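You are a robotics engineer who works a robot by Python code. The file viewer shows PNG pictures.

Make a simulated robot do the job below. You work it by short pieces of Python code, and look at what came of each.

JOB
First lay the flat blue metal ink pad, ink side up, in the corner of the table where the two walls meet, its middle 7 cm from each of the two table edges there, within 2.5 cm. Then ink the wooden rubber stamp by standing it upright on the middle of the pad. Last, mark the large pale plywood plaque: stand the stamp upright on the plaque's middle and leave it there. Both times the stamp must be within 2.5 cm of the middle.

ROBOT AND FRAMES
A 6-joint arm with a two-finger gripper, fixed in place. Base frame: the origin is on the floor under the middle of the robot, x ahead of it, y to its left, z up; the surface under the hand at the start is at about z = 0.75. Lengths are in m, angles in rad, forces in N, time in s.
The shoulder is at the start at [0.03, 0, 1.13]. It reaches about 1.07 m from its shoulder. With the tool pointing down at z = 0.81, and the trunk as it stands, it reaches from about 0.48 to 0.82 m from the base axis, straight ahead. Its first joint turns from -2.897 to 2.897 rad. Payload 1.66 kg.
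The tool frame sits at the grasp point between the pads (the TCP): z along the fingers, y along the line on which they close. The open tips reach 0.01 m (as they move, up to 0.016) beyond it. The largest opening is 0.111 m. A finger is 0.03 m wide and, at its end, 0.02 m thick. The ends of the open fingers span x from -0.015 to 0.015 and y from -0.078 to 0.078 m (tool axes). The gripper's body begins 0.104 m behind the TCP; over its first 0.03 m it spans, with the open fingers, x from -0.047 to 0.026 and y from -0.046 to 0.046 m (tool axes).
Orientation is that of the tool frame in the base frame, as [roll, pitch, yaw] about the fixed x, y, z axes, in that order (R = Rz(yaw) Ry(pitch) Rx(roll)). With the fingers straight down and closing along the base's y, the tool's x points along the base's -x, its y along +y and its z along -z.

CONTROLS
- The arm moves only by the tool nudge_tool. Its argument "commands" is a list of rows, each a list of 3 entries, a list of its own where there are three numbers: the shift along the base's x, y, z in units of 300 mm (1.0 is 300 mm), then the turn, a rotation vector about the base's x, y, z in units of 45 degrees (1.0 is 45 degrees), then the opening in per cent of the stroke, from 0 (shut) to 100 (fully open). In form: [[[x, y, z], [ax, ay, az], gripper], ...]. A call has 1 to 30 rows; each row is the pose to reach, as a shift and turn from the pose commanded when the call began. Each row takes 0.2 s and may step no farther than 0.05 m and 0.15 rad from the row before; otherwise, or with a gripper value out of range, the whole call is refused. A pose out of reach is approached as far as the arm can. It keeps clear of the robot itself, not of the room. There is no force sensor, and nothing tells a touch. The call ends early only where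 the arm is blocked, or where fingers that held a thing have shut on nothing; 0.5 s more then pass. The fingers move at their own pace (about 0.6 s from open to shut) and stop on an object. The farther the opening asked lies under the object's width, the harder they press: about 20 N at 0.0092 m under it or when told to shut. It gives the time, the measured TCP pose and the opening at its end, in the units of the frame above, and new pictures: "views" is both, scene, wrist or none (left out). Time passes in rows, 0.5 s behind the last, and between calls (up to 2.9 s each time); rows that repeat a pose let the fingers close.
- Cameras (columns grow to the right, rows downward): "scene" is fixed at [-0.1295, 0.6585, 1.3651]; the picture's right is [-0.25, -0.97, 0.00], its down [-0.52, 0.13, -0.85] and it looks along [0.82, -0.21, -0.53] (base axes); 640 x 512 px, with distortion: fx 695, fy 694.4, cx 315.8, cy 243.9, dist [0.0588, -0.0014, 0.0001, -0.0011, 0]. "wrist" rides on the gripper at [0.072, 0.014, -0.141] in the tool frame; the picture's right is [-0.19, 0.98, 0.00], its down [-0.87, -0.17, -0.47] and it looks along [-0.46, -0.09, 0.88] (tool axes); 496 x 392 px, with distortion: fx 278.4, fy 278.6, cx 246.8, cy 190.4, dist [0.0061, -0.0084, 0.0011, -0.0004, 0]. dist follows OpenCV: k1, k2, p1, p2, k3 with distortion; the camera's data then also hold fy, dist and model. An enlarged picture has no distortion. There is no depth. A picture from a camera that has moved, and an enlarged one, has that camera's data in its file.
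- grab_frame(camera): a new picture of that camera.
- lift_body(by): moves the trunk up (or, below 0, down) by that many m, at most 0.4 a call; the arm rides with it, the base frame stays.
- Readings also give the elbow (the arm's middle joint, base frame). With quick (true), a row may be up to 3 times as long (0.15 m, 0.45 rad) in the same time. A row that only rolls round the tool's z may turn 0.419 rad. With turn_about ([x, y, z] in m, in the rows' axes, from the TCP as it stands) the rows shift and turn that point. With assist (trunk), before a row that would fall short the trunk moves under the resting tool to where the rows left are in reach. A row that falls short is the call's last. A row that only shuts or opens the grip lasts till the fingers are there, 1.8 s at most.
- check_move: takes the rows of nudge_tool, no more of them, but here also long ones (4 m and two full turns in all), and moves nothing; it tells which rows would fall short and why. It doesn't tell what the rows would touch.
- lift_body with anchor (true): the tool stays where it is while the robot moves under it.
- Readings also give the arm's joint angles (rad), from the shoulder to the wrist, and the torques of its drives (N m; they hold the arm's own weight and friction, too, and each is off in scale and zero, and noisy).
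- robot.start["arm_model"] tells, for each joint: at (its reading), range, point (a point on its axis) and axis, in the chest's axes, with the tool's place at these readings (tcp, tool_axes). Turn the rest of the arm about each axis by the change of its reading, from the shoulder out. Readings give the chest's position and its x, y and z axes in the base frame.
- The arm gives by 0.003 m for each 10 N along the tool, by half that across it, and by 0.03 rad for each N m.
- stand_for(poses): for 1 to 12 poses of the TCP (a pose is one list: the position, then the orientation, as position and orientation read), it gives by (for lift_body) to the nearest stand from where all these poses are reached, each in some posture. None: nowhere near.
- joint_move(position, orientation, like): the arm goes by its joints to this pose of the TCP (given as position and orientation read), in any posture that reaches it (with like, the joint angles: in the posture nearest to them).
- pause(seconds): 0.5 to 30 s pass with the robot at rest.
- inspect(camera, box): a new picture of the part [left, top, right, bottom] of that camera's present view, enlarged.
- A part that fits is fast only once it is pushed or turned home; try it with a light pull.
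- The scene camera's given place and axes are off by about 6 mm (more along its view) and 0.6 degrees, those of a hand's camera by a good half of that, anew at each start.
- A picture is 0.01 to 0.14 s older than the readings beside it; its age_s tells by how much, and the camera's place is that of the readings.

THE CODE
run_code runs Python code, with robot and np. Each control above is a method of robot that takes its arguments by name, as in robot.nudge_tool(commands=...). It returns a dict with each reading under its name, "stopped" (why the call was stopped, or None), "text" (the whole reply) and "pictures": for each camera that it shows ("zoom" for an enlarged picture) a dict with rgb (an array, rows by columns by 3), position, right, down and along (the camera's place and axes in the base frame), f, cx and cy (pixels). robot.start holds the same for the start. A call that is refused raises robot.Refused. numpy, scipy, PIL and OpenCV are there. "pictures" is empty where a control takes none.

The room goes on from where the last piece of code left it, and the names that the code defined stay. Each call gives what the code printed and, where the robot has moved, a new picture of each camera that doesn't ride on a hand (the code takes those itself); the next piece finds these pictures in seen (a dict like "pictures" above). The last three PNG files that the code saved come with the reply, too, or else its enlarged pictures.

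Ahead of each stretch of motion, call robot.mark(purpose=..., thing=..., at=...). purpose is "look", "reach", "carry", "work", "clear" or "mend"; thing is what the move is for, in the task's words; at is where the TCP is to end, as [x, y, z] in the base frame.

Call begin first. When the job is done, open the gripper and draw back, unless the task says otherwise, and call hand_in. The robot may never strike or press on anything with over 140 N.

Request:
begin()

```text
The code runs in /workdir/runs/start0.
t: 0.0
position: [0.3901, 0.2859, 1.002]
orientation: [3.14, -0.001, 3.139]
width: 0.1109
joint angles: [-0.672, 0.295, 0.0, 2.327, 0.0, 1.571, 0.67]
joint torques: [0.65, -17.34, 1.55, -10.52, -0.03, -0.1, -0.28]
elbow: [0.1136, 0.0675, 1.4862]
trunk travel left (down, up): [-0.127, 0.463]
chest position: [-0.0006, -0.0003, 1.128]
chest axes: [[1.0, 0.0, 0.0], [0.0, 1.0, 0.0], [0.0, 0.0, 1.0]]
at 0 s; pictures: scene
```

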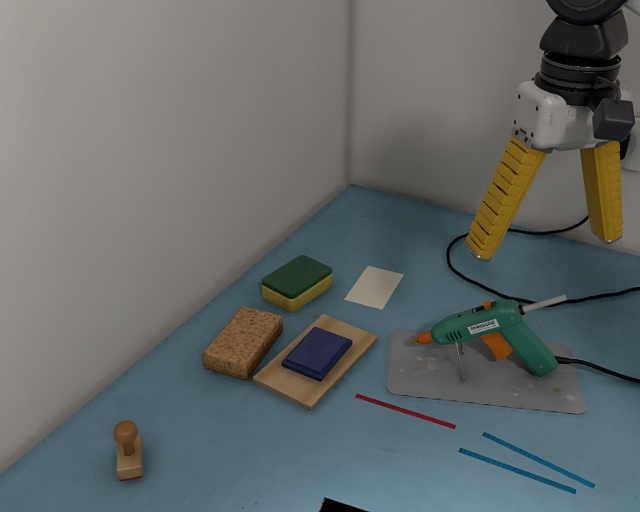

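```python
from PIL import Image
import cv2
print(robot.start.keys())
print({k:v for k,v in robot.start.items() if k not in('pictures',)})
sc=robot.start['pictures']['scene']
print({k:v for k,v in sc.items() if k!='rgb'})
w=robot.grab_frame(camera='wrist')
w0=w['pictures']['wrist']
print({k:v for k,v in w0.items() if k!='rgb'})
Image.fromarray(w0['rgb']).resize((992,784),Image.LANCZOS).save('w0.png')
z1=robot.inspect(camera='scene',box=[240,290,400,418])['pictures']['zoom']
z2=robot.inspect(camera='scene',box=[80,405,187,490])['pictures']['zoom']
Image.fromarray(z1['rgb']).save('z1.png');Image.fromarray(z2['rgb']).save('z2.png')
print({k:v for k,v in z1.items() if k!='rgb'},z1['rgb'].shape)
```

```text
dict_keys(['stopped', 'text', 't', 'position', 'orientation', 'width', 'joint angles', 'joint torques', 'elbow', 'trunk travel left (down, up)', 'chest position', 'chest axes', 'pictures', 'arm_model'])
{'stopped': None, 'text': 't: 0.0\nposition: [0.3901, 0.2859, 1.002]\norientation: [3.14, -0.001, 3.139]\nwidth: 0.1109\njoint angles: [-0.672, 0.295, 0.0, 2.327, 0.0, 1.571, 0.67]\njoint torques: [0.65, -17.34, 1.55, -10.52, -0.03, -0.1, -0.28]\nelbow: [0.1136, 0.0675, 1.4862]\ntrunk travel left (down, up): [-0.127, 0.463]\nchest position: [-0.0006, -0.0003, 1.128]\nchest axes: [[1.0, 0.0, 0.0], [0.0, 1.0, 0.0], [0.0, 0.0, 1.0]]', 't': 0.0, 'position': [0.3901, 0.2859, 1.002], 'orientation': [3.14, -0.001, 3.139], 'width': 0.1109, 'joint angles': [-0.672, 0.295, 0.0, 2.327, 0.0, 1.571, 0.67], 'joint torques': [0.65, -17.34, 1.55, -10.52, -0.03, -0.1, -0.28], 'elbow': [0.1136, 0.0675, 1.4862], 'trunk travel left (down, up)': [-0.127, 0.463], 'chest position': [-0.0006, -0.0003, 1.128], 'chest axes': [[1.0, 0.0, 0.0], [0.0, 1.0, 0.0], [0.0, 0.0, 1.0]], 'arm_model': {'at': [-0.67108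, 0.29444, 0.0, 2.32652, 0.0007, 1.57027, 0.67108], 'range': [[-2.86234, 2.86234], [-0.90757, 1.46608], [0.0, 0.0], [0.48869, 2.9147], [-2.86234, 2.86234], [-2.00713, 2.00713], [-3.00197, 3.00197]], 'point': [[0.03, 0.0, -0.1675], [0.03, 0.0, 0.0], [0.0555, 0.0203, 0.1075], [0.1151, 0.0676, 0.3583], [0.3121, 0.224, 0.1213], [0.3904, 0.2862, 0.1213], [0.3904, 0.2862, 0.0563]], 'axis': [[0.0, 0.0, -1.0], [0.0, 0.0, 0.0], [0.0, 0.0, 0.0], [0.0, 0.0, 0.0], [0.7831, 0.6219, 0.0], [-0.6218, 0.7831, 0.0007], [0.0, 0.0009, -1.0]], 'slides': [False, False, False, False, False, False, False], 'tcp': [0.3904, 0.2864, -0.1286], 'tool_axes': [[-1.0, -0.0001, 0.0], [-0.0001, 1.0, 0.0009], [0.0, 0.0009, -1.0]]}}
{'position': array([-0.1295,  0.6585,  1.3651]), 'right': array([-0.2464, -0.9692,  0.    ]), 'down': array([-0.515 ,  0.1309, -0.8472]), 'along': array([ 0.821 , -0.2087, -0.5313]), 'f': 695.0, 'cx': 315.8, 'cy': 243.9, 'fy': 694.4, 'dist': array([ 0.0588, -0.0014,  0.0001, -0.0011,  0.    ]), 'model': 'radial', 'age_s': 0.062}
{'position': array([0.3197, 0.3001, 1.1416]), 'right': array([0.1895, 0.9819, 0.0014]), 'down': array([ 0.8653, -0.1677,  0.4723]), 'along': array([ 0.464 , -0.0884, -0.8814]), 'f': 278.4, 'cx': 246.8, 'cy': 190.4, 'fy': 278.6, 'dist': array([ 0.0061, -0.0084,  0.0011, -0.0004,  0.    ]), 'model': 'radial', 'age_s': 0.025}
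{'position': array([-0.1295,  0.6585,  1.3651]), 'right': array([-0.2464, -0.9692,  0.    ]), 'down': array([-0.515 ,  0.1309, -0.8472]), 'along': array([ 0.821 , -0.2087, -0.5313]), 'f': 2783.2, 'cx': 303.0, 'cy': -183.9, 'age_s': 0.062} (512, 640, 3)
at 0 s; pictures: w0.png, z1.png, z2.png
```

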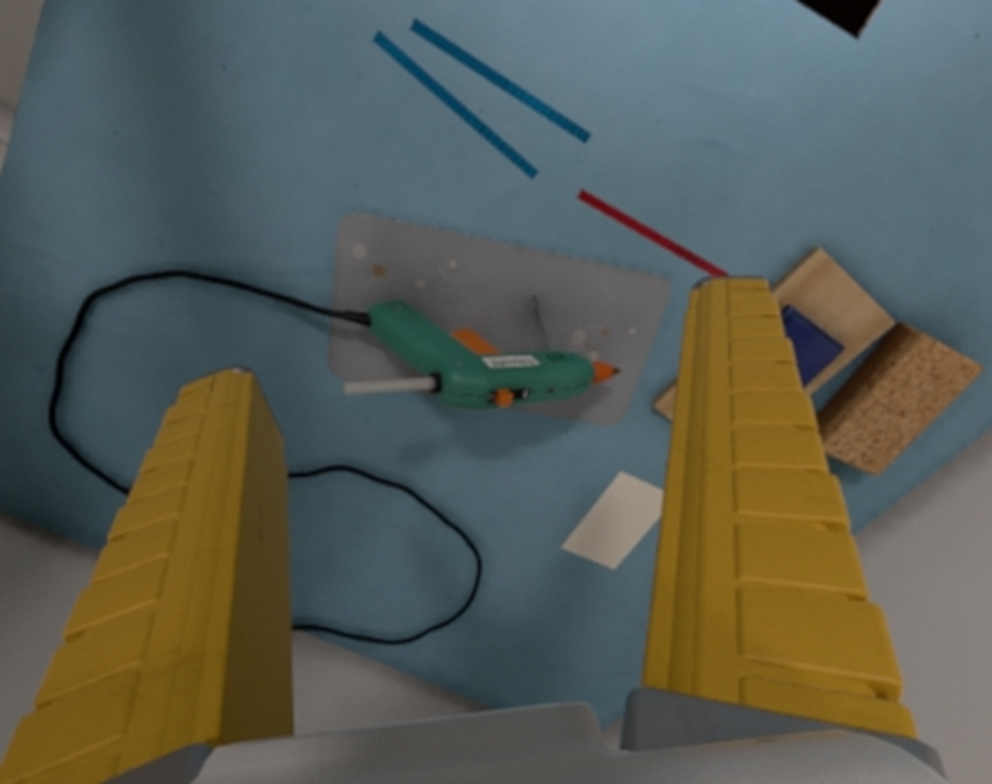

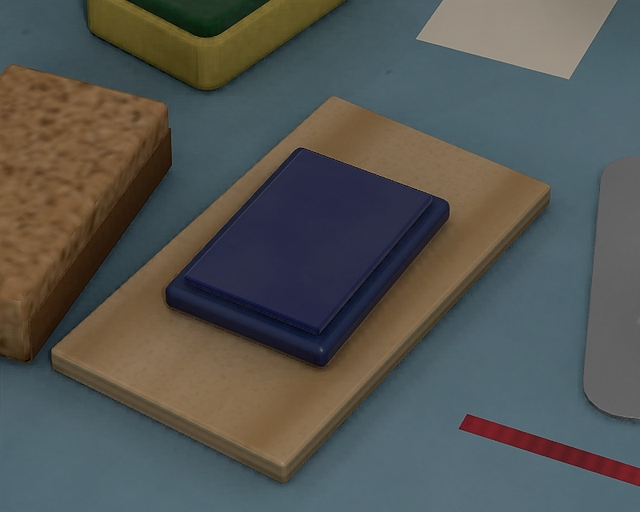

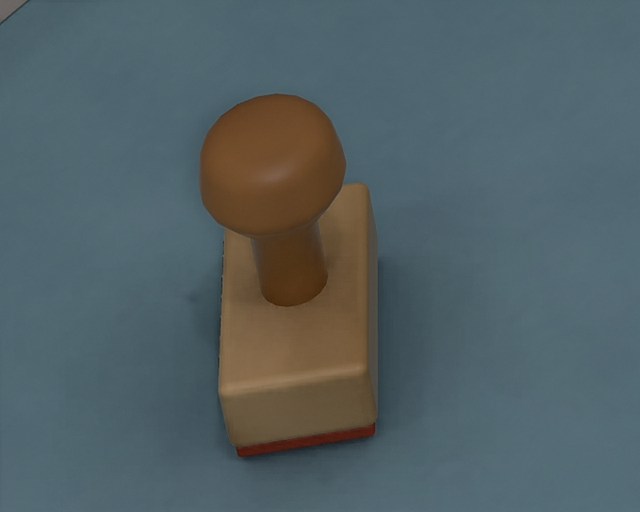

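```python
def ray(p,uv):
    K=np.array([[p['f'],0,p['cx']],[0,p.get('fy',p['f']),p['cy']],[0,0,1]],float)
    d=np.array(p.get('dist',np.zeros(5)),float)
    n=cv2.undistortPoints(np.array([[uv]],float),K,d)[0,0]
    r=n[0]*np.array(p['right'])+n[1]*np.array(p['down'])+np.array(p['along'])
    return np.array(p['position']),r/np.linalg.norm(r)
def onz(p,uv,z=0.75):
    o,r=ray(p,uv); return o+r*(z-o[2])/r[2]
def proj(p,X):
    v=np.array(X)-p['position']
    c=np.array([v@p['right'],v@p['down'],v@p['along']])
    K=np.array([[p['f'],0,p['cx']],[0,p.get('fy',p['f']),p['cy']],[0,0,1]],float)
    return cv2.projectPoints(c[None],np.zeros(3),np.zeros(3),K,np.array(p.get('dist',np.zeros(5)),float))[0][0,0]
def tri(obs):
    A=np.zeros((3,3));b=np.zeros(3);rs=[]
    for p,uv in obs:
        o,r=ray(p,uv);M=np.eye(3)-np.outer(r,r);A+=M;b+=M@o;rs.append((o,M))
    X=np.linalg.solve(A,b)
    return X,[np.linalg.norm(M@(X-o)) for o,M in rs]
np.set_printoptions(precision=4,suppress=True)
def W(u,v): return ((u+.5)/2-.5,(v+.5)/2-.5)
for n,a,b in [('red R',(455,427),(581,194)),('blue1 L',(483,434),(535,174)),('blue1 R',(594,486),(376,36)),('blue2 L',(459,450),(588,138)),('blue2 R',(576,491),(413,24)),('card',(404,274),(562,547)),('card2',(381,308),(622,472)),('card3',(368,266),(614,569))]:
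    print(n,tri([(sc,a),(w0,W(*b))]),onz(sc,a),onz(w0,W(*b)))
for uv in [(351,184),(0,474),(200,310),(470,213),(639,256)]:
    print(uv,onz(sc,uv))
z3=robot.inspect(camera='scene',box=[270,130,430,258])['pictures']['zoom']
Image.fromarray(z3['rgb']).save('z3.png')
Image.fromarray(sc['rgb']).resize((1280,1024),Image.LANCZOS).save('s.png')
```

```text
red R (array([0.4008, 0.3495, 0.7351]), [np.float64(0.0027364191801130416), np.float64(0.00273641918011296)]) [0.3905 0.3585 0.75  ] [0.396  0.3458 0.75  ]
blue1 L (array([0.3823, 0.3209, 0.735 ]), [np.float64(0.003970108426122773), np.float64(0.003970108426122737)]) [0.373  0.3316 0.75  ] [0.3774 0.3172 0.75  ]
blue1 R (array([0.284 , 0.2387, 0.7403]), [np.float64(0.0050830354513824415), np.float64(0.00508303545138236)]) [0.2796 0.2499 0.75  ] [0.2821 0.2359 0.75  ]
blue2 L (array([0.3662, 0.3591, 0.7358]), [np.float64(0.003711220569564624), np.float64(0.0037112205695645586)]) [0.3579 0.3682 0.75  ] [0.3621 0.3543 0.75  ]
blue2 R (array([0.2821, 0.2621, 0.7411]), [np.float64(0.004590863241314341), np.float64(0.004590863241314282)]) [0.2784 0.2719 0.75  ] [0.2804 0.2592 0.75  ]
card (array([0.7405, 0.2894, 0.7218]), [np.float64(0.0005500864944168433), np.float64(0.0005500864944166699)]) [0.7016 0.3055 0.75  ] [0.7129 0.2903 0.75  ]
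card2 (array([0.6551, 0.3572, 0.7268]), [np.float64(0.0009585050281711602), np.float64(0.0009585050281712908)]) [0.6279 0.3683 0.75  ] [0.6353 0.3535 0.75  ]
card3 (array([0.7813, 0.3382, 0.7203]), [np.float64(0.0017681890267002471), np.float64(0.0017681890267002196)]) [0.7367 0.3529 0.75  ] [0.7511 0.3361 0.75  ]
(351, 184) [1.0154 0.2973 0.75  ]
(0, 474) [0.4524 0.8611 0.75  ]
(200, 310) [0.688  0.6231 0.75  ]
(470, 213) [0.8539 0.1239 0.75  ]
(639, 256) [ 0.6579 -0.0765  0.75  ]
at 0 s; pictures: z3.png, s.png
```

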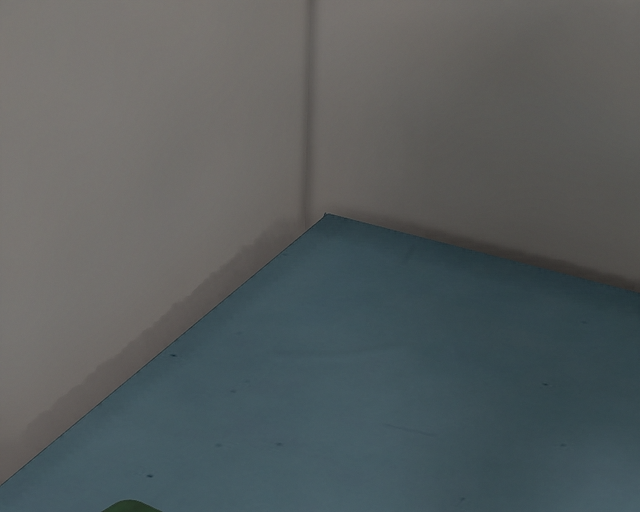

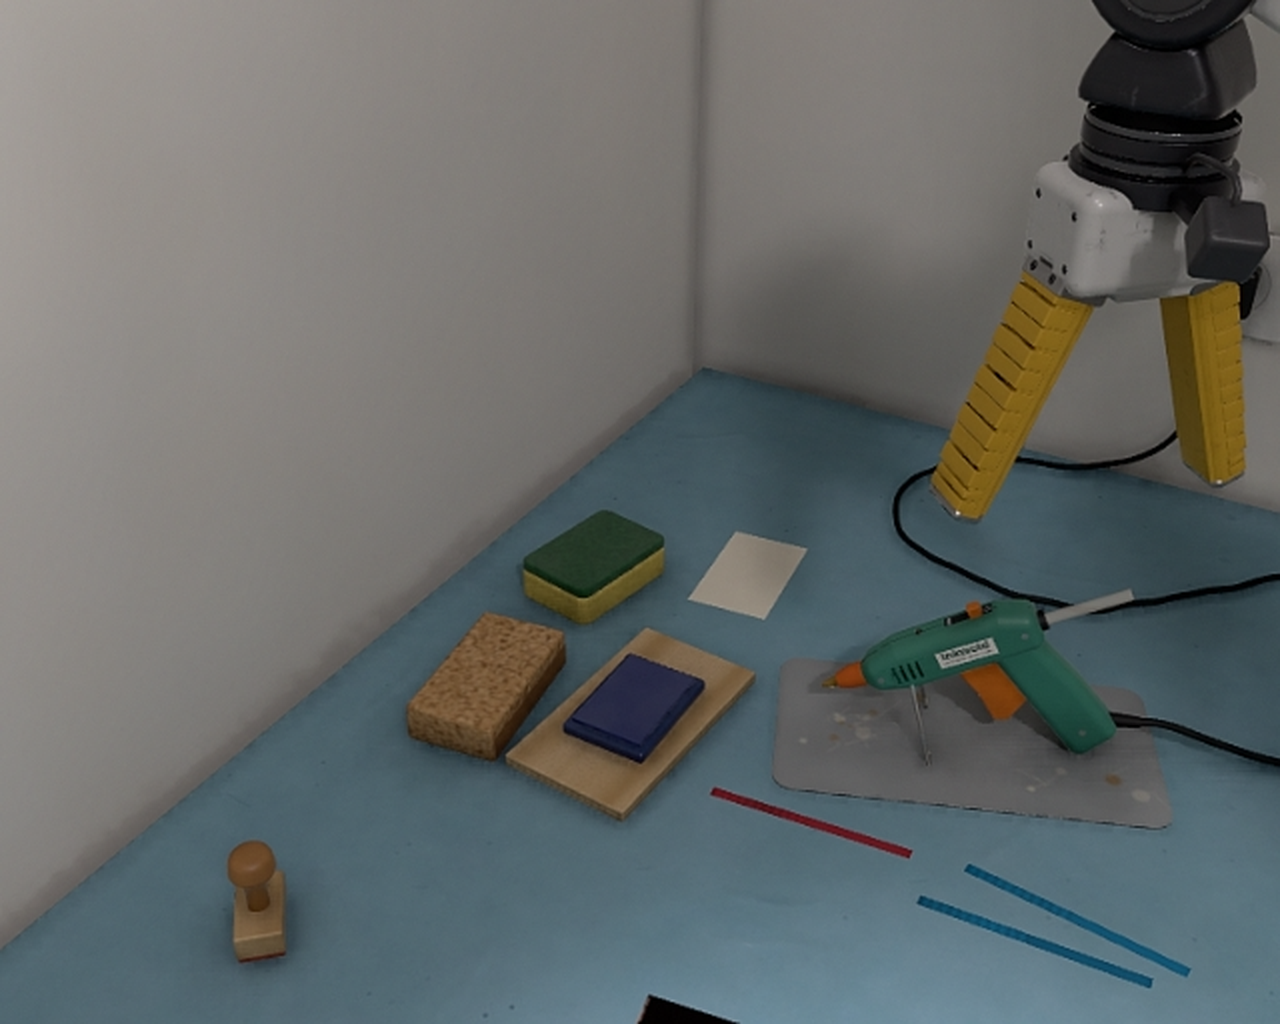

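```python
def mosaic(cam,base,S=4):
    H,Wd=base['rgb'].shape[:2]
    f=base['f']*S; cx=(base['cx']+.5)*S-.5; cy=(base['cy']+.5)*S-.5
    out=np.zeros((H*S,Wd*S,3),np.uint8)
    tw,th=Wd/S,H/S
    n=S+1
    for i in range(n):
        for j in range(n):
            l=int(round(i*(Wd-tw)/(n-1)));t=int(round(j*(H-th)/(n-1)))
            z=robot.inspect(camera=cam,box=[l,t,int(l+tw),int(t+th)])['pictures']['zoom']
            s=f/z['f']
            M=np.array([[s,0,cx-s*z['cx']],[0,s,cy-s*z['cy']]])
            wimg=cv2.warpAffine(z['rgb'],M,(Wd*S,H*S),flags=cv2.INTER_CUBIC)
            m=np.zeros(z['rgb'].shape[:2],np.uint8);m[3:-3,3:-3]=255
            mm=cv2.warpAffine(m,M,(Wd*S,H*S),flags=cv2.INTER_NEAREST)>0
            out[mm]=wimg[mm]
    return dict(rgb=out,position=z['position'],right=z['right'],down=z['down'],along=z['along'],f=f,cx=cx,cy=cy)
import time
t0=time.time()
S0=mosaic('scene',sc); print(time.time()-t0)
W0=mosaic('wrist',w0); print(time.time()-t0)
def br(a,g=1.5): return np.clip(a.astype(float)*g,0,255).astype(np.uint8)
Image.fromarray(br(S0['rgb'])).save('S0.png');Image.fromarray(br(W0['rgb'])).save('W0.png')
print({k:v for k,v in W0.items() if k!='rgb'})
```

```text
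22.928544282913208
42.801024198532104
{'position': array([0.3197, 0.3001, 1.1416]), 'right': array([0.1895, 0.9819, 0.0014]), 'down': array([ 0.8653, -0.1677,  0.4723]), 'along': array([ 0.464 , -0.0884, -0.8814]), 'f': 1113.6, 'cx': 988.7, 'cy': 763.1}
at 0 s; pictures: W0.png
```

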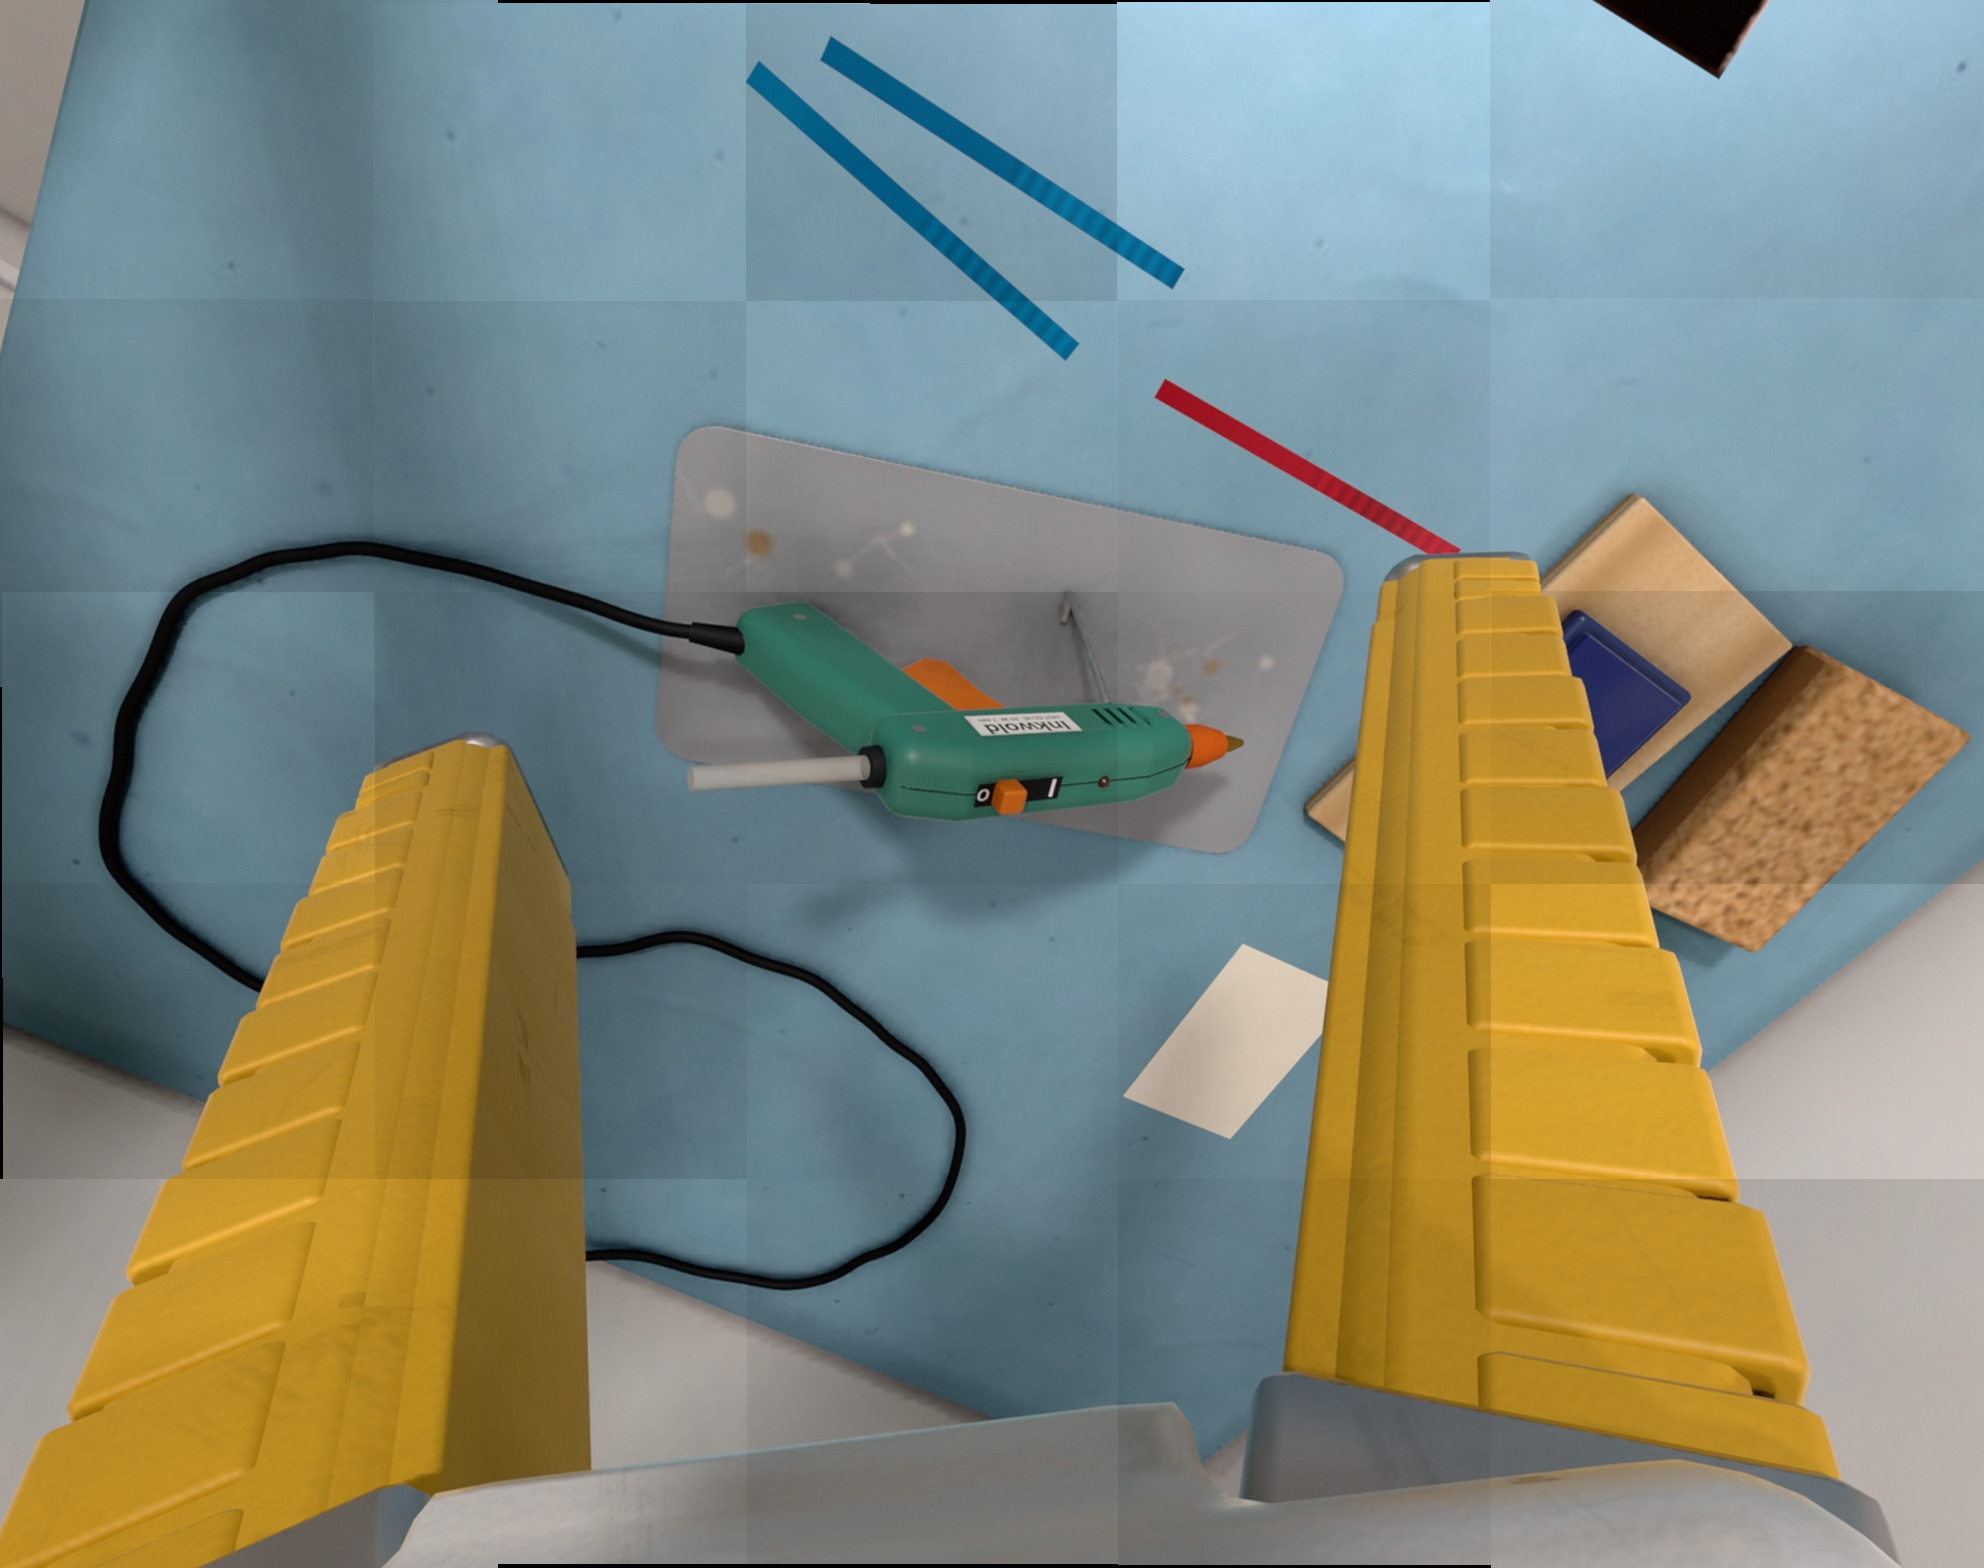

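```python
Image.fromarray(br(S0['rgb'][1000:2048,1200:2560])).save('a.png')
Image.fromarray(br(S0['rgb'][600:1700,700:1800])).save('b.png')
z=robot.inspect(camera='scene',box=[450,130,640,282])['pictures']['zoom']
Image.fromarray(br(S0['rgb'][500:1100,1800:2560])).resize((1520,1200),Image.LANCZOS).save('c.png')
```

```text
at 0 s; pictures: a.png, b.png, c.png
```

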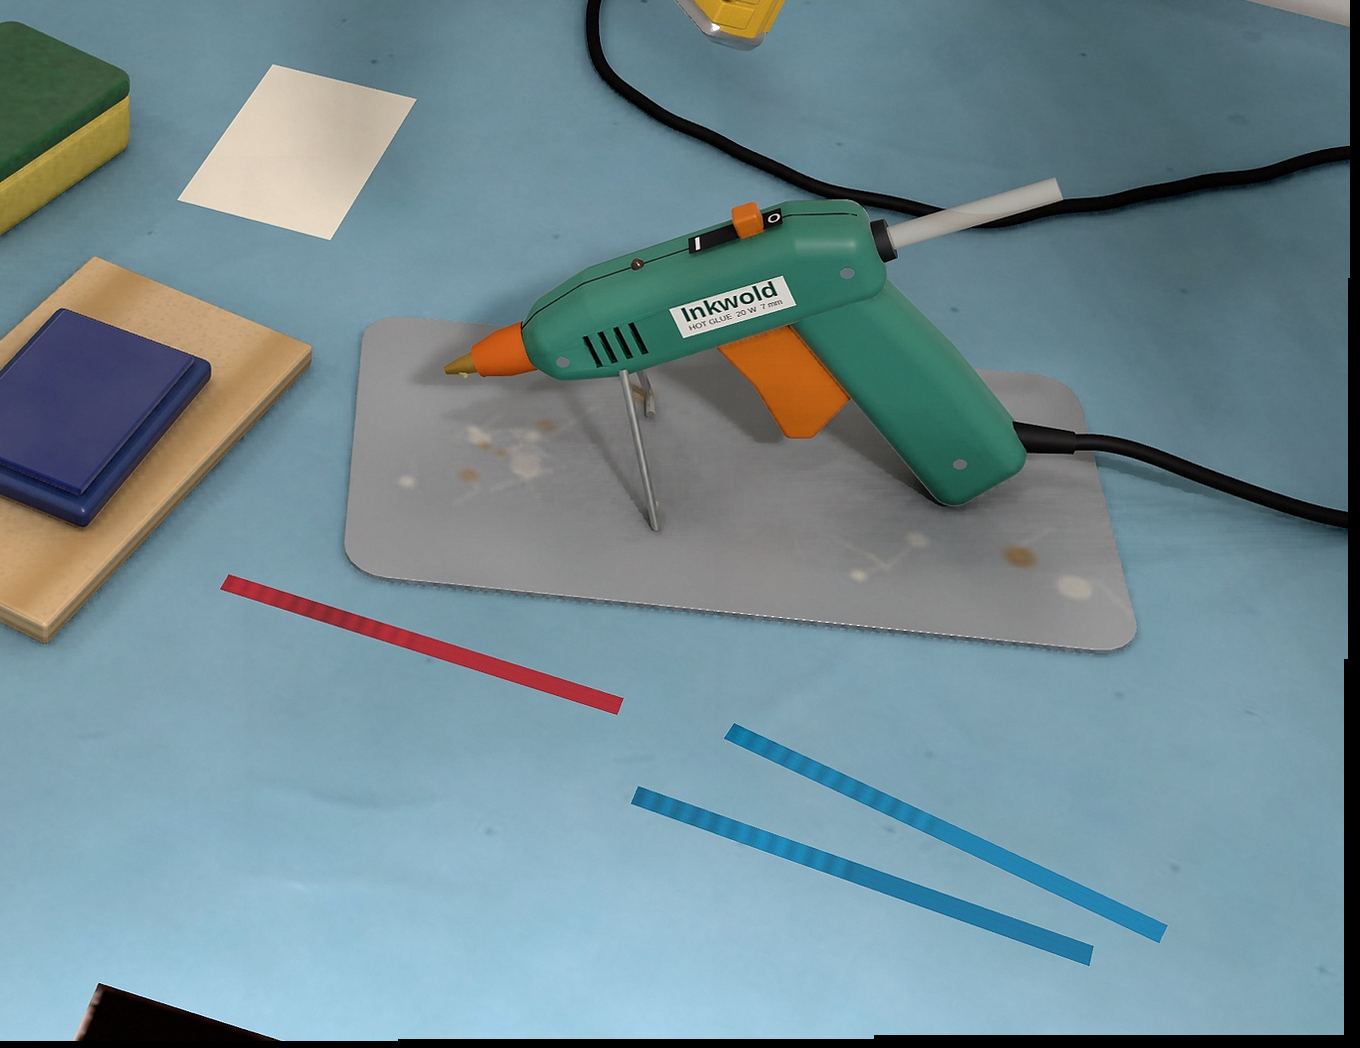

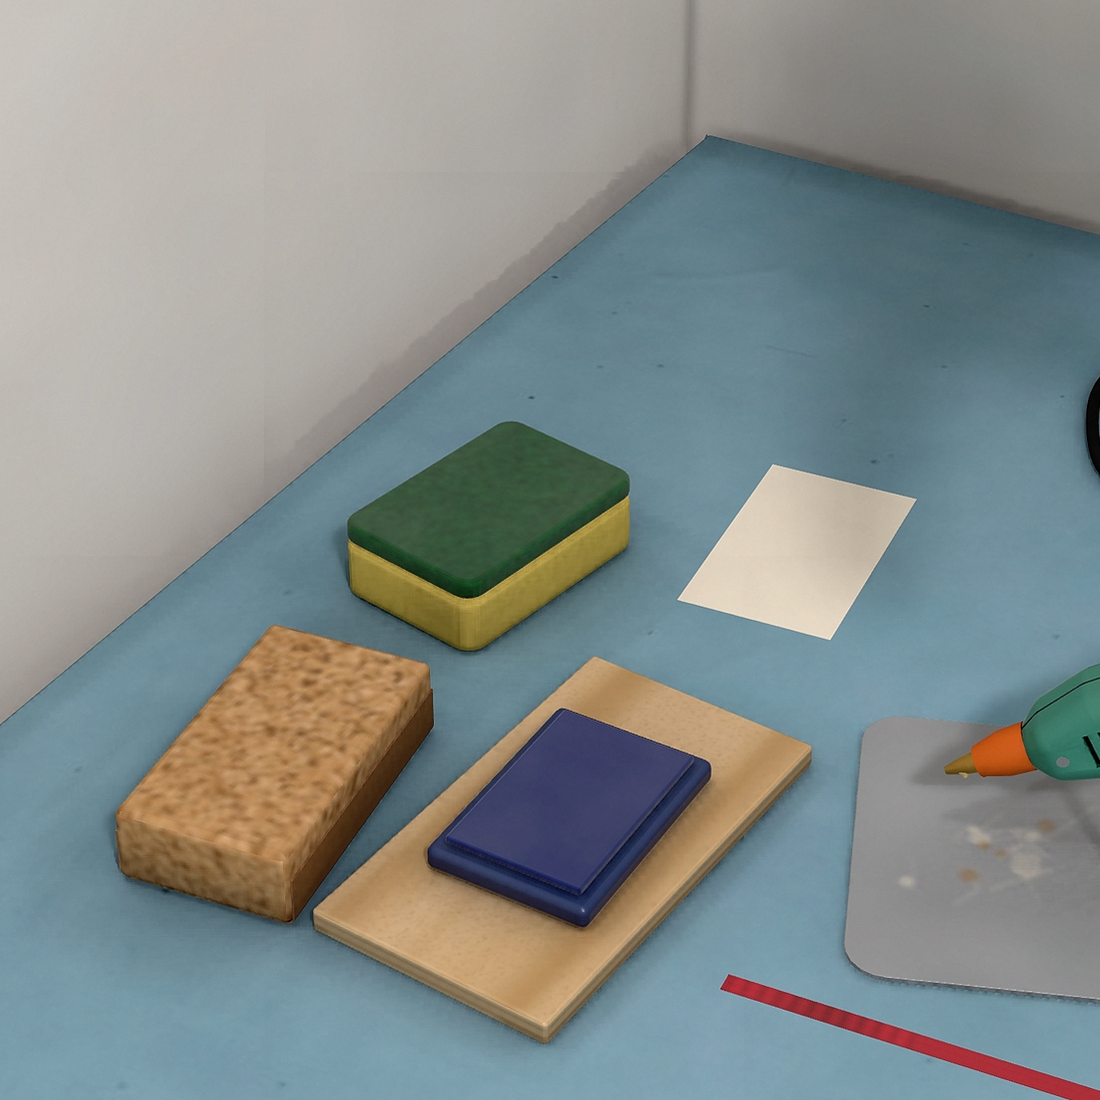

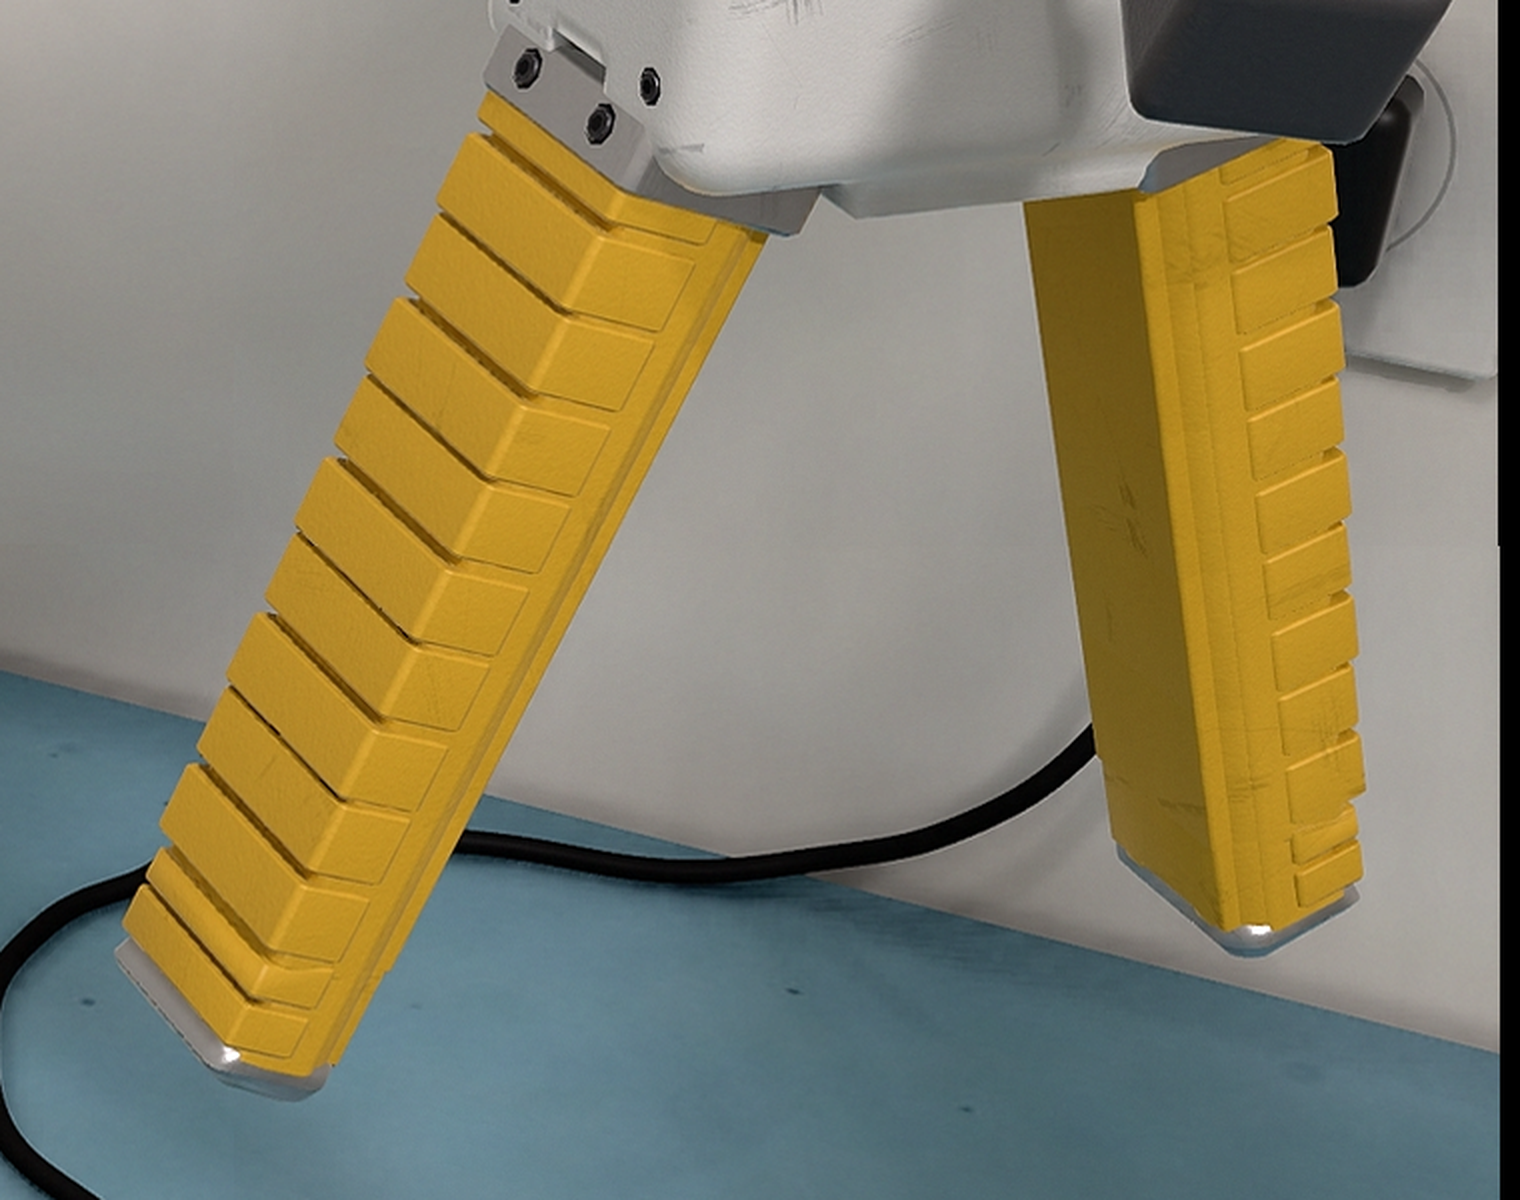

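```python
from scipy.spatial.transform import Rotation as Rot, Slerp
from scipy.optimize import least_squares
A=lambda u,v:(u+1200,v+1000)
B=lambda u,v:(u+700,v+600)
C=lambda u,v:((u+.5)/2-.5+1800,(v+.5)/2-.5+500)
views={'S0':('s',S0),'W0':('w',W0)}
# name: (height above table or None, {view:uv})
L={}
def add(n,h,**o):
    L.setdefault(n,[h,{}])[1].update(o)
for n,a,b in [('card1',(416.5,99),(1123,1096)),('card2',(330.5,240),(1243,943.5)),('card3',(273,64.5),(1230,1139)),
 ('red1',(623.5,698.5),(1154.5,397)),('red2',(617.5,714.5),(1165,378.5)),('b1',(734,723.5),(1066,360.5)),('b2',(724,738.5),(1079,344)),
 ('b3',(1167.5,926),(746,81)),('b4',(1160,943),(758.5,61)),('b5',(638,786.5),(1173,289.5)),('b6',(631,803.5),(1184.5,269.5)),('b7',(1093.5,946.5),(820.5,59.5)),('b8',(1089.5,966),(831,36))]:
    add(n,0.0003,S0=A(*a),W0=b)
for n,a,b in [('m1',(407,481.5),(1266,662)),('m2',(858,575.5),(907,529)),('m3',(1019,556),(758,542)),('m4',(1074,587),(719,503)),('g1',(847,273),(918,729)),('g2',(960,464.5),(799,617)),('g3',(638,264.5),(1103.5,781.5)),('g4',(773.5,217.5),(983,795))]:
    add(n,None,S0=A(*a),W0=b)
def axes(p):
    M=np.stack([p['right'],p['down'],p['along']],1);U,_,Vt=np.linalg.svd(M);return U@Vt
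def corr(p,d):
    R=axes(p);q=dict(p);q['position']=p['position']+R@d[:3];R2=R@Rot.from_rotvec(d[3:]).as_matrix()
    q['right'],q['down'],q['along']=R2.T;return q
def pj(p,X):
    v=np.array(X)-p['position'];z=v@p['along'];return np.array([p['f']*(v@p['right'])/z+p['cx'],p['f']*(v@p['down'])/z+p['cy']]).T
def BA(zs=0.01,verbose=True):
    names=list(L);wv=[k for k in views if views[k][0]=='w']
    X0=[]
    for n in names:
        h,o=L[n]
        X0.append(tri([(views[k][1],uv) for k,uv in o.items()])[0] if h is None else onz(views[list(o)[0]][1],list(o.values())[0]))
    x0=np.r_[np.zeros(12),0.75,np.zeros(6*len(wv)),np.ravel(X0)]
    def cams(x):
        return {k:corr(p,x[:6] if t=='s' else x[6:12]+x[13+6*wv.index(k):19+6*wv.index(k)]) for k,(t,p) in views.items()}
    def res(x):
        cs=cams(x);X=x[13+6*len(wv):].reshape(-1,3)
        r=[x[:6]/[.004,.004,.007,.007,.007,.007],x[6:12]/[.002,.002,.004,.004,.004,.004],[(x[12]-.75)/zs],x[13:13+6*len(wv)]/np.tile([.0006]*3+[.0012]*3,len(wv))]
        for n,Xi in zip(names,X):
            h,o=L[n]
            if h is not None:r.append([(Xi[2]-x[12]-h)/.0003])
            for k,uv in o.items(): r.append((pj(cs[k],Xi)-uv)/1.0)
        return np.concatenate(r)
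    s=least_squares(res,x0,x_scale=0.01,loss='soft_l1',f_scale=2)
    cov=np.linalg.inv(s.jac.T@s.jac);sd=np.sqrt(np.diag(cov))
    X=dict(zip(names,s.x[13+6*len(wv):].reshape(-1,3)));cs=cams(s.x)
    print('cost',s.cost,'scene',s.x[:6],'wrist',s.x[6:12],'z',s.x[12],sd[12]);print(s.x[13:13+6*len(wv)].reshape(-1,6))
    if verbose:
        for n in names:print(n,X[n],{k:np.round(pj(cs[k],X[n])-uv,1).tolist() for k,uv in L[n][1].items()})
    return s.x,cs,X
x,cs,X=BA()
zt=x[12];Sc=cs['S0']
for n,uv in [('corner',B(708,135)),('L',B(0,723)),('R',B(1099,233)),('R2',C(1498,1053))]:print(n,onz(Sc,uv,zt))
for n,a,b in [('plq near',B(546,1024),(1640,497)),('plq left',B(314,909),(1793,645)),('plq right',B(811,745),(1309,808)),('ink near',B(581,892),(1580,633)),('ink left',B(443,838),(1681,700))]:
    print(n,tri([(Sc,a),(cs['W0'],b)]))
```

```text
cost 3.4922642200781775 scene [ 0.0031 -0.0013 -0.004   0.0059  0.0063  0.0007] wrist [ 0.0007 -0.0001  0.0017  0.0034  0.0012  0.0005] z 0.7488981071401605 0.005275318692267952
[[ 0.0001 -0.      0.      0.0003  0.0001  0.    ]]
card1 [0.7116 0.2909 0.7492] {'S0': [-0.2, 0.1], 'W0': [-0.3, -0.0]}
card2 [0.633  0.3542 0.7492] {'S0': [-0.1, 0.0], 'W0': [-0.1, -0.0]}
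card3 [0.7493 0.3381 0.7492] {'S0': [-0.2, -0.1], 'W0': [-0.2, -0.2]}
red1 [0.3976 0.3441 0.7492] {'S0': [-0.1, 0.1], 'W0': [-0.2, 0.1]}
red2 [0.3923 0.3483 0.7492] {'S0': [0.0, -0.1], 'W0': [0.0, -0.1]}
b1 [0.3803 0.3165 0.7492] {'S0': [-0.1, 0.1], 'W0': [-0.1, 0.1]}
b2 [0.376  0.3217 0.7491] {'S0': [0.3, -0.4], 'W0': [0.4, -0.2]}
b3 [0.2835 0.2349 0.7493] {'S0': [-0.2, 0.3], 'W0': [-0.2, 0.2]}
b4 [0.2792 0.24   0.7492] {'S0': [-0.2, -0.2], 'W0': [-0.2, -0.2]}
b5 [0.3653 0.3541 0.7492] {'S0': [-0.0, -0.1], 'W0': [-0.0, -0.1]}
b6 [0.3601 0.3585 0.7491] {'S0': [0.3, -0.3], 'W0': [0.4, -0.1]}
b7 [0.2825 0.2582 0.7493] {'S0': [-0.0, 0.3], 'W0': [-0.0, 0.2]}
b8 [0.2773 0.2627 0.7492] {'S0': [-0.2, -0.1], 'W0': [-0.2, -0.1]}
m1 [0.5014 0.3737 0.751 ] {'S0': [0.3, 0.2], 'W0': [0.3, 0.3]}
m2 [0.4256 0.252  0.7509] {'S0': [0.1, 0.0], 'W0': [0.1, 0.1]}
m3 [0.42   0.199  0.7518] {'S0': [0.5, 0.1], 'W0': [0.5, 0.2]}
m4 [0.4039 0.1893 0.7512] {'S0': [0.3, 0.0], 'W0': [0.3, 0.1]}
g1 [0.4594 0.2535 0.8452] {'S0': [-0.0, -0.0], 'W0': [-0.0, -0.0]}
g2 [0.443  0.2106 0.7726] {'S0': [-0.2, -0.0], 'W0': [-0.2, -0.1]}
g3 [0.4949 0.3049 0.8318] {'S0': [-0.1, -0.1], 'W0': [-0.1, -0.1]}
g4 [0.4799 0.2691 0.8543] {'S0': [0.0, 0.0], 'W0': [0.0, 0.0]}
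corner [1.0371 0.2768 0.7489]
L [0.6605 0.6534 0.7489]
R [0.8966 0.131  0.7489]
R2 [ 0.6668 -0.1012  0.7489]
plq near (array([0.4619, 0.5049, 0.757 ]), [np.float64(0.000769805422834868), np.float64(0.0007698054228349995)])
plq left (array([0.529 , 0.5643, 0.7576]), [np.float64(0.0005221843621958576), np.float64(0.0005221843621958506)])
plq right (array([0.5645, 0.3849, 0.7593]), [np.float64(0.0011408973524784604), np.float64(0.0011408973524786336)])
ink near (array([0.5048, 0.4825, 0.7671]), [np.float64(0.0009525824568649856), np.float64(0.0009525824568649326)])
ink left (array([0.5382, 0.5196, 0.769 ]), [np.float64(0.0011474793851679913), np.float64(0.0011474793851678354)])
at 0 s; pictures: none, as the robot has not moved
```

```python
def cS(p): return corr(p,x[:6])
def cW(p): return corr(p,x[6:12])
Z1=cS(z1);Z2=cS(z2)
def vert(p,bot,top,z0):
    b=onz(p,bot,z0);o,r=ray(p,top);t=((b-o)[:2]@r[:2])/(r[:2]@r[:2]);return b,o+t*r
print('plaque thick',vert(Z1,(285,484),(285,465),zt))
zp=zt+0.008
pl=np.array([onz(Z1,u,zp) for u in [(285,466),(51,350),(334,96),(551,186)]]);print(pl,pl.mean(0),np.linalg.norm(pl-np.roll(pl,1,0),axis=1))
print('pad',vert(Z1,(323,367),(323,347),zp))
for h in (0.010,0.012,0.014):
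    ink=np.array([onz(Z1,u,zp+h) for u in [(320,332),(181,277),(299,147),(434,195)]]);print(h,ink.mean(0),np.linalg.norm(ink-np.roll(ink,1,0),axis=1))
d=(ink[2]-ink[1]+ink[3]-ink[0]);print('dir',np.degrees(np.arctan2(d[1],d[0])))
for h in (0.007,0.009):
    pb=np.array([onz(Z1,u,zp+h) for u in [(324,351),(163,288),(452,201)]]);print(pb,(pb[1]+pb[2])/2,np.linalg.norm(pb[1:]-pb[0],axis=1))
print('stamp',vert(Z2,(238,457),(220,388),zt),vert(Z2,(375,435),(368,368),zt))
for h in (.024,.026,.028):
    st=np.array([onz(Z2,u,zt+h) for u in [(219,389),(369,369),(367,182)]]);print(st,(st[0]+st[2])/2,np.linalg.norm(st[[0,2]]-st[1],axis=1));d=st[2]-st[1];print(np.degrees(np.arctan2(d[1],d[0])))
    c=(st[0]+st[2])/2
    o,r=ray(Z2,(272,165));t=((c-o)[:2]@r[:2])/(r[:2]@r[:2]);print('knob',o+t*r,144/Z2['f']*t*(r@Z2['along'])**2)
def Rtool(az,tilt):
    # fingers lean toward azimuth az (deg) by tilt (deg) from straight down
    R0=np.diag([-1.,1,-1])
    return Rot.from_euler('z',az,degrees=True).as_matrix()@Rot.from_euler('y',-tilt,degrees=True).as_matrix()@R0
def pose(p,R): return [float(v) for v in p]+[float(v) for v in Rot.from_matrix(R).as_euler('xyz')]
for az in (0,8,16):
  for tl in (20,25,28,31,34,37,40,45):
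    r=robot.stand_for(poses=[pose([0.938,0.276,0.768],Rtool(az,tl))]);print(az,tl,r['text'].replace('\n',' '))
```

```text
plaque thick (array([0.4623, 0.5051, 0.7489]), array([0.4623, 0.5051, 0.7569]))
[[0.4619 0.5052 0.7569]
 [0.5299 0.5648 0.7569]
 [0.6351 0.443  0.7569]
 [0.5678 0.3839 0.7569]] [0.5487 0.4742 0.7569] [0.161  0.0904 0.161  0.0896]
pad (array([0.5008, 0.4829, 0.7569]), array([0.5008, 0.483 , 0.7653]))
0.01 [0.552  0.4739 0.7669] [0.0779 0.0518 0.0773 0.0522]
0.012 [0.5497 0.4745 0.7689] [0.0776 0.0517 0.077  0.052 ]
0.014 [0.5474 0.4751 0.7709] [0.0773 0.0515 0.0768 0.0518]
dir -44.28473543073332
[[0.5004 0.4827 0.7639]
 [0.542  0.5256 0.7639]
 [0.5606 0.422  0.7639]] [0.5513 0.4738 0.7639] [0.0597 0.0855]
[[0.4983 0.4833 0.7659]
 [0.5398 0.526  0.7659]
 [0.5583 0.4227 0.7659]] [0.549  0.4744 0.7659] [0.0595 0.0852]
stamp (array([0.415 , 0.731 , 0.7489]), array([0.4149, 0.7315, 0.7674])) (array([0.4138, 0.7068, 0.7489]), array([0.4139, 0.7058, 0.7663]))
[[0.4098 0.731  0.7729]
 [0.4077 0.7051 0.7729]
 [0.4525 0.7034 0.7729]] [0.4311 0.7172 0.7729] [0.0259 0.0448]
-2.230907332961276
knob [0.4311 0.7171 0.803 ] 0.023925284735947287
[[0.408  0.7307 0.7749]
 [0.4059 0.705  0.7749]
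 [0.4505 0.7032 0.7749]] [0.4292 0.717  0.7749] [0.0259 0.0447]
-2.2309073329611837
knob [0.4292 0.7169 0.8049] 0.02384492486043867
[[0.4061 0.7305 0.7769]
 [0.4041 0.7048 0.7769]
 [0.4486 0.7031 0.7769]] [0.4273 0.7168 0.7769] [0.0258 0.0445]
-2.2309073329612383
knob [0.4273 0.7167 0.8068] 0.023764564984930053
0 20 by: None
0 25 by: None
0 28 by: None
0 31 by: None
0 34 by: None
0 37 by: None
0 40 by: None
0 45 by: None
8 20 by: None
8 25 by: None
8 28 by: None
8 31 by: None
8 34 by: None
8 37 by: None
8 40 by: None
8 45 by: None
16 20 by: None
16 25 by: None
16 28 by: None
16 31 by: None
16 34 by: None
16 37 by: None
16 40 by: None
16 45 by: -0.1
at 0 s; pictures: scene
```

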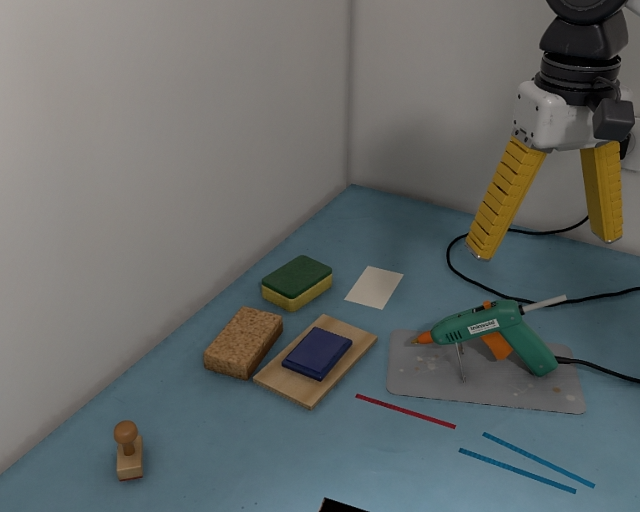

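```python
cmdP=np.array(robot.start['position']);cmdR=Rot.from_euler('xyz',robot.start['orientation']).as_matrix()
def row(p,R,g):
    return [((np.array(p)-cmdP)/0.3).tolist(),(Rot.from_matrix(R@cmdR.T).as_rotvec()/(np.pi/4)).tolist(),float(g)]
for tl in (30,33,36,38,40,42,45):
    r=robot.check_move(commands=[row([0.938,0.276,0.768+0.12],Rtool(17,tl),100)]);print(tl,r['text'])
print(r.keys())
for uv in [(88,0),(0,355),(1719,78)]:print(onz(cs['W0'],uv,zt))
print('cable',[onz(cs['W0'],uv,zt+.003) for uv in [(590,1254),(790,1284),(910,1235),(961,1130),(880,1020),(690,937)]])
for uv in [(590,1254),(790,1284),(910,1235),(961,1130),(880,1020),(690,937)]: print(pj(Sc,onz(cs['W0'],uv,zt+.003))/2)
print('stick',tri([(Sc,A(1060,190)),(cs['W0'],(688,778))]))
print('cork',vert(Sc,B(291,922),B(287,857),zt),onz(Sc,B(434,725),zt),onz(Sc,B(120,875),zt))
print('sponge',vert(Sc,B(470,652),B(470,580),zt),onz(Sc,B(629,545),zt),onz(Sc,B(350,590),zt))
Image.fromarray(br(S0['rgb'][0:700,1950:2560],2.2)).resize((1220,1400),Image.LANCZOS).save('c.png')
```

```text
30 would fall short: row 1 (row 1: joint 2 at its end (1 is at the shoulder); short by 0.016 m and 0.017 rad; no clear posture reaches the last pose from here; it does with the tool turned by [0.157, -0.506, 0.0] rad about the base axes; with assist the robot looks for a place from which the rows are in reach)
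33 would fall short: row 1 (row 1: joint 2 at its end (1 is at the shoulder); short by 0.004 m and 0.0 rad; the last pose is in reach with the trunk moved by -0.05 m; with assist the robot looks for a place from which the rows are in reach)
36 every row is in reach
38 every row is in reach
40 every row is in reach
42 every row is in reach
45 every row is in reach
dict_keys(['stopped', 'text', 'every row is in reach', 'pictures'])
[0.2278 0.0527 0.7489]
[ 0.3114 -0.0308  0.7489]
[0.338  0.5218 0.7489]
cable [array([0.7649, 0.0071, 0.7519]), array([0.8073, 0.1017, 0.7519]), array([0.7827, 0.1719, 0.7519]), array([0.7158, 0.2121, 0.7519]), array([0.6423, 0.19  , 0.7519]), array([0.5819, 0.1206, 0.7519])]
[1094.8044  467.5015]
[972.6225 457.1874]
[910.2507 481.7002]
[898.6463 530.2268]
[964.8074 577.6764]
[1087.4426  610.1774]
stick (array([0.4488, 0.193 , 0.873 ]), [np.float64(7.215734250991142e-05), np.float64(7.215734250999311e-05)])
cork (array([0.535 , 0.5714, 0.7489]), array([0.5349, 0.5714, 0.7764])) [0.6214 0.5056 0.7489] [0.5709 0.622  0.7489]
sponge (array([0.6593, 0.4839, 0.7489]), array([0.6592, 0.4834, 0.7813])) [0.71   0.4093 0.7489] [0.7078 0.5191 0.7489]
at 0 s; pictures: scene, c.png
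```

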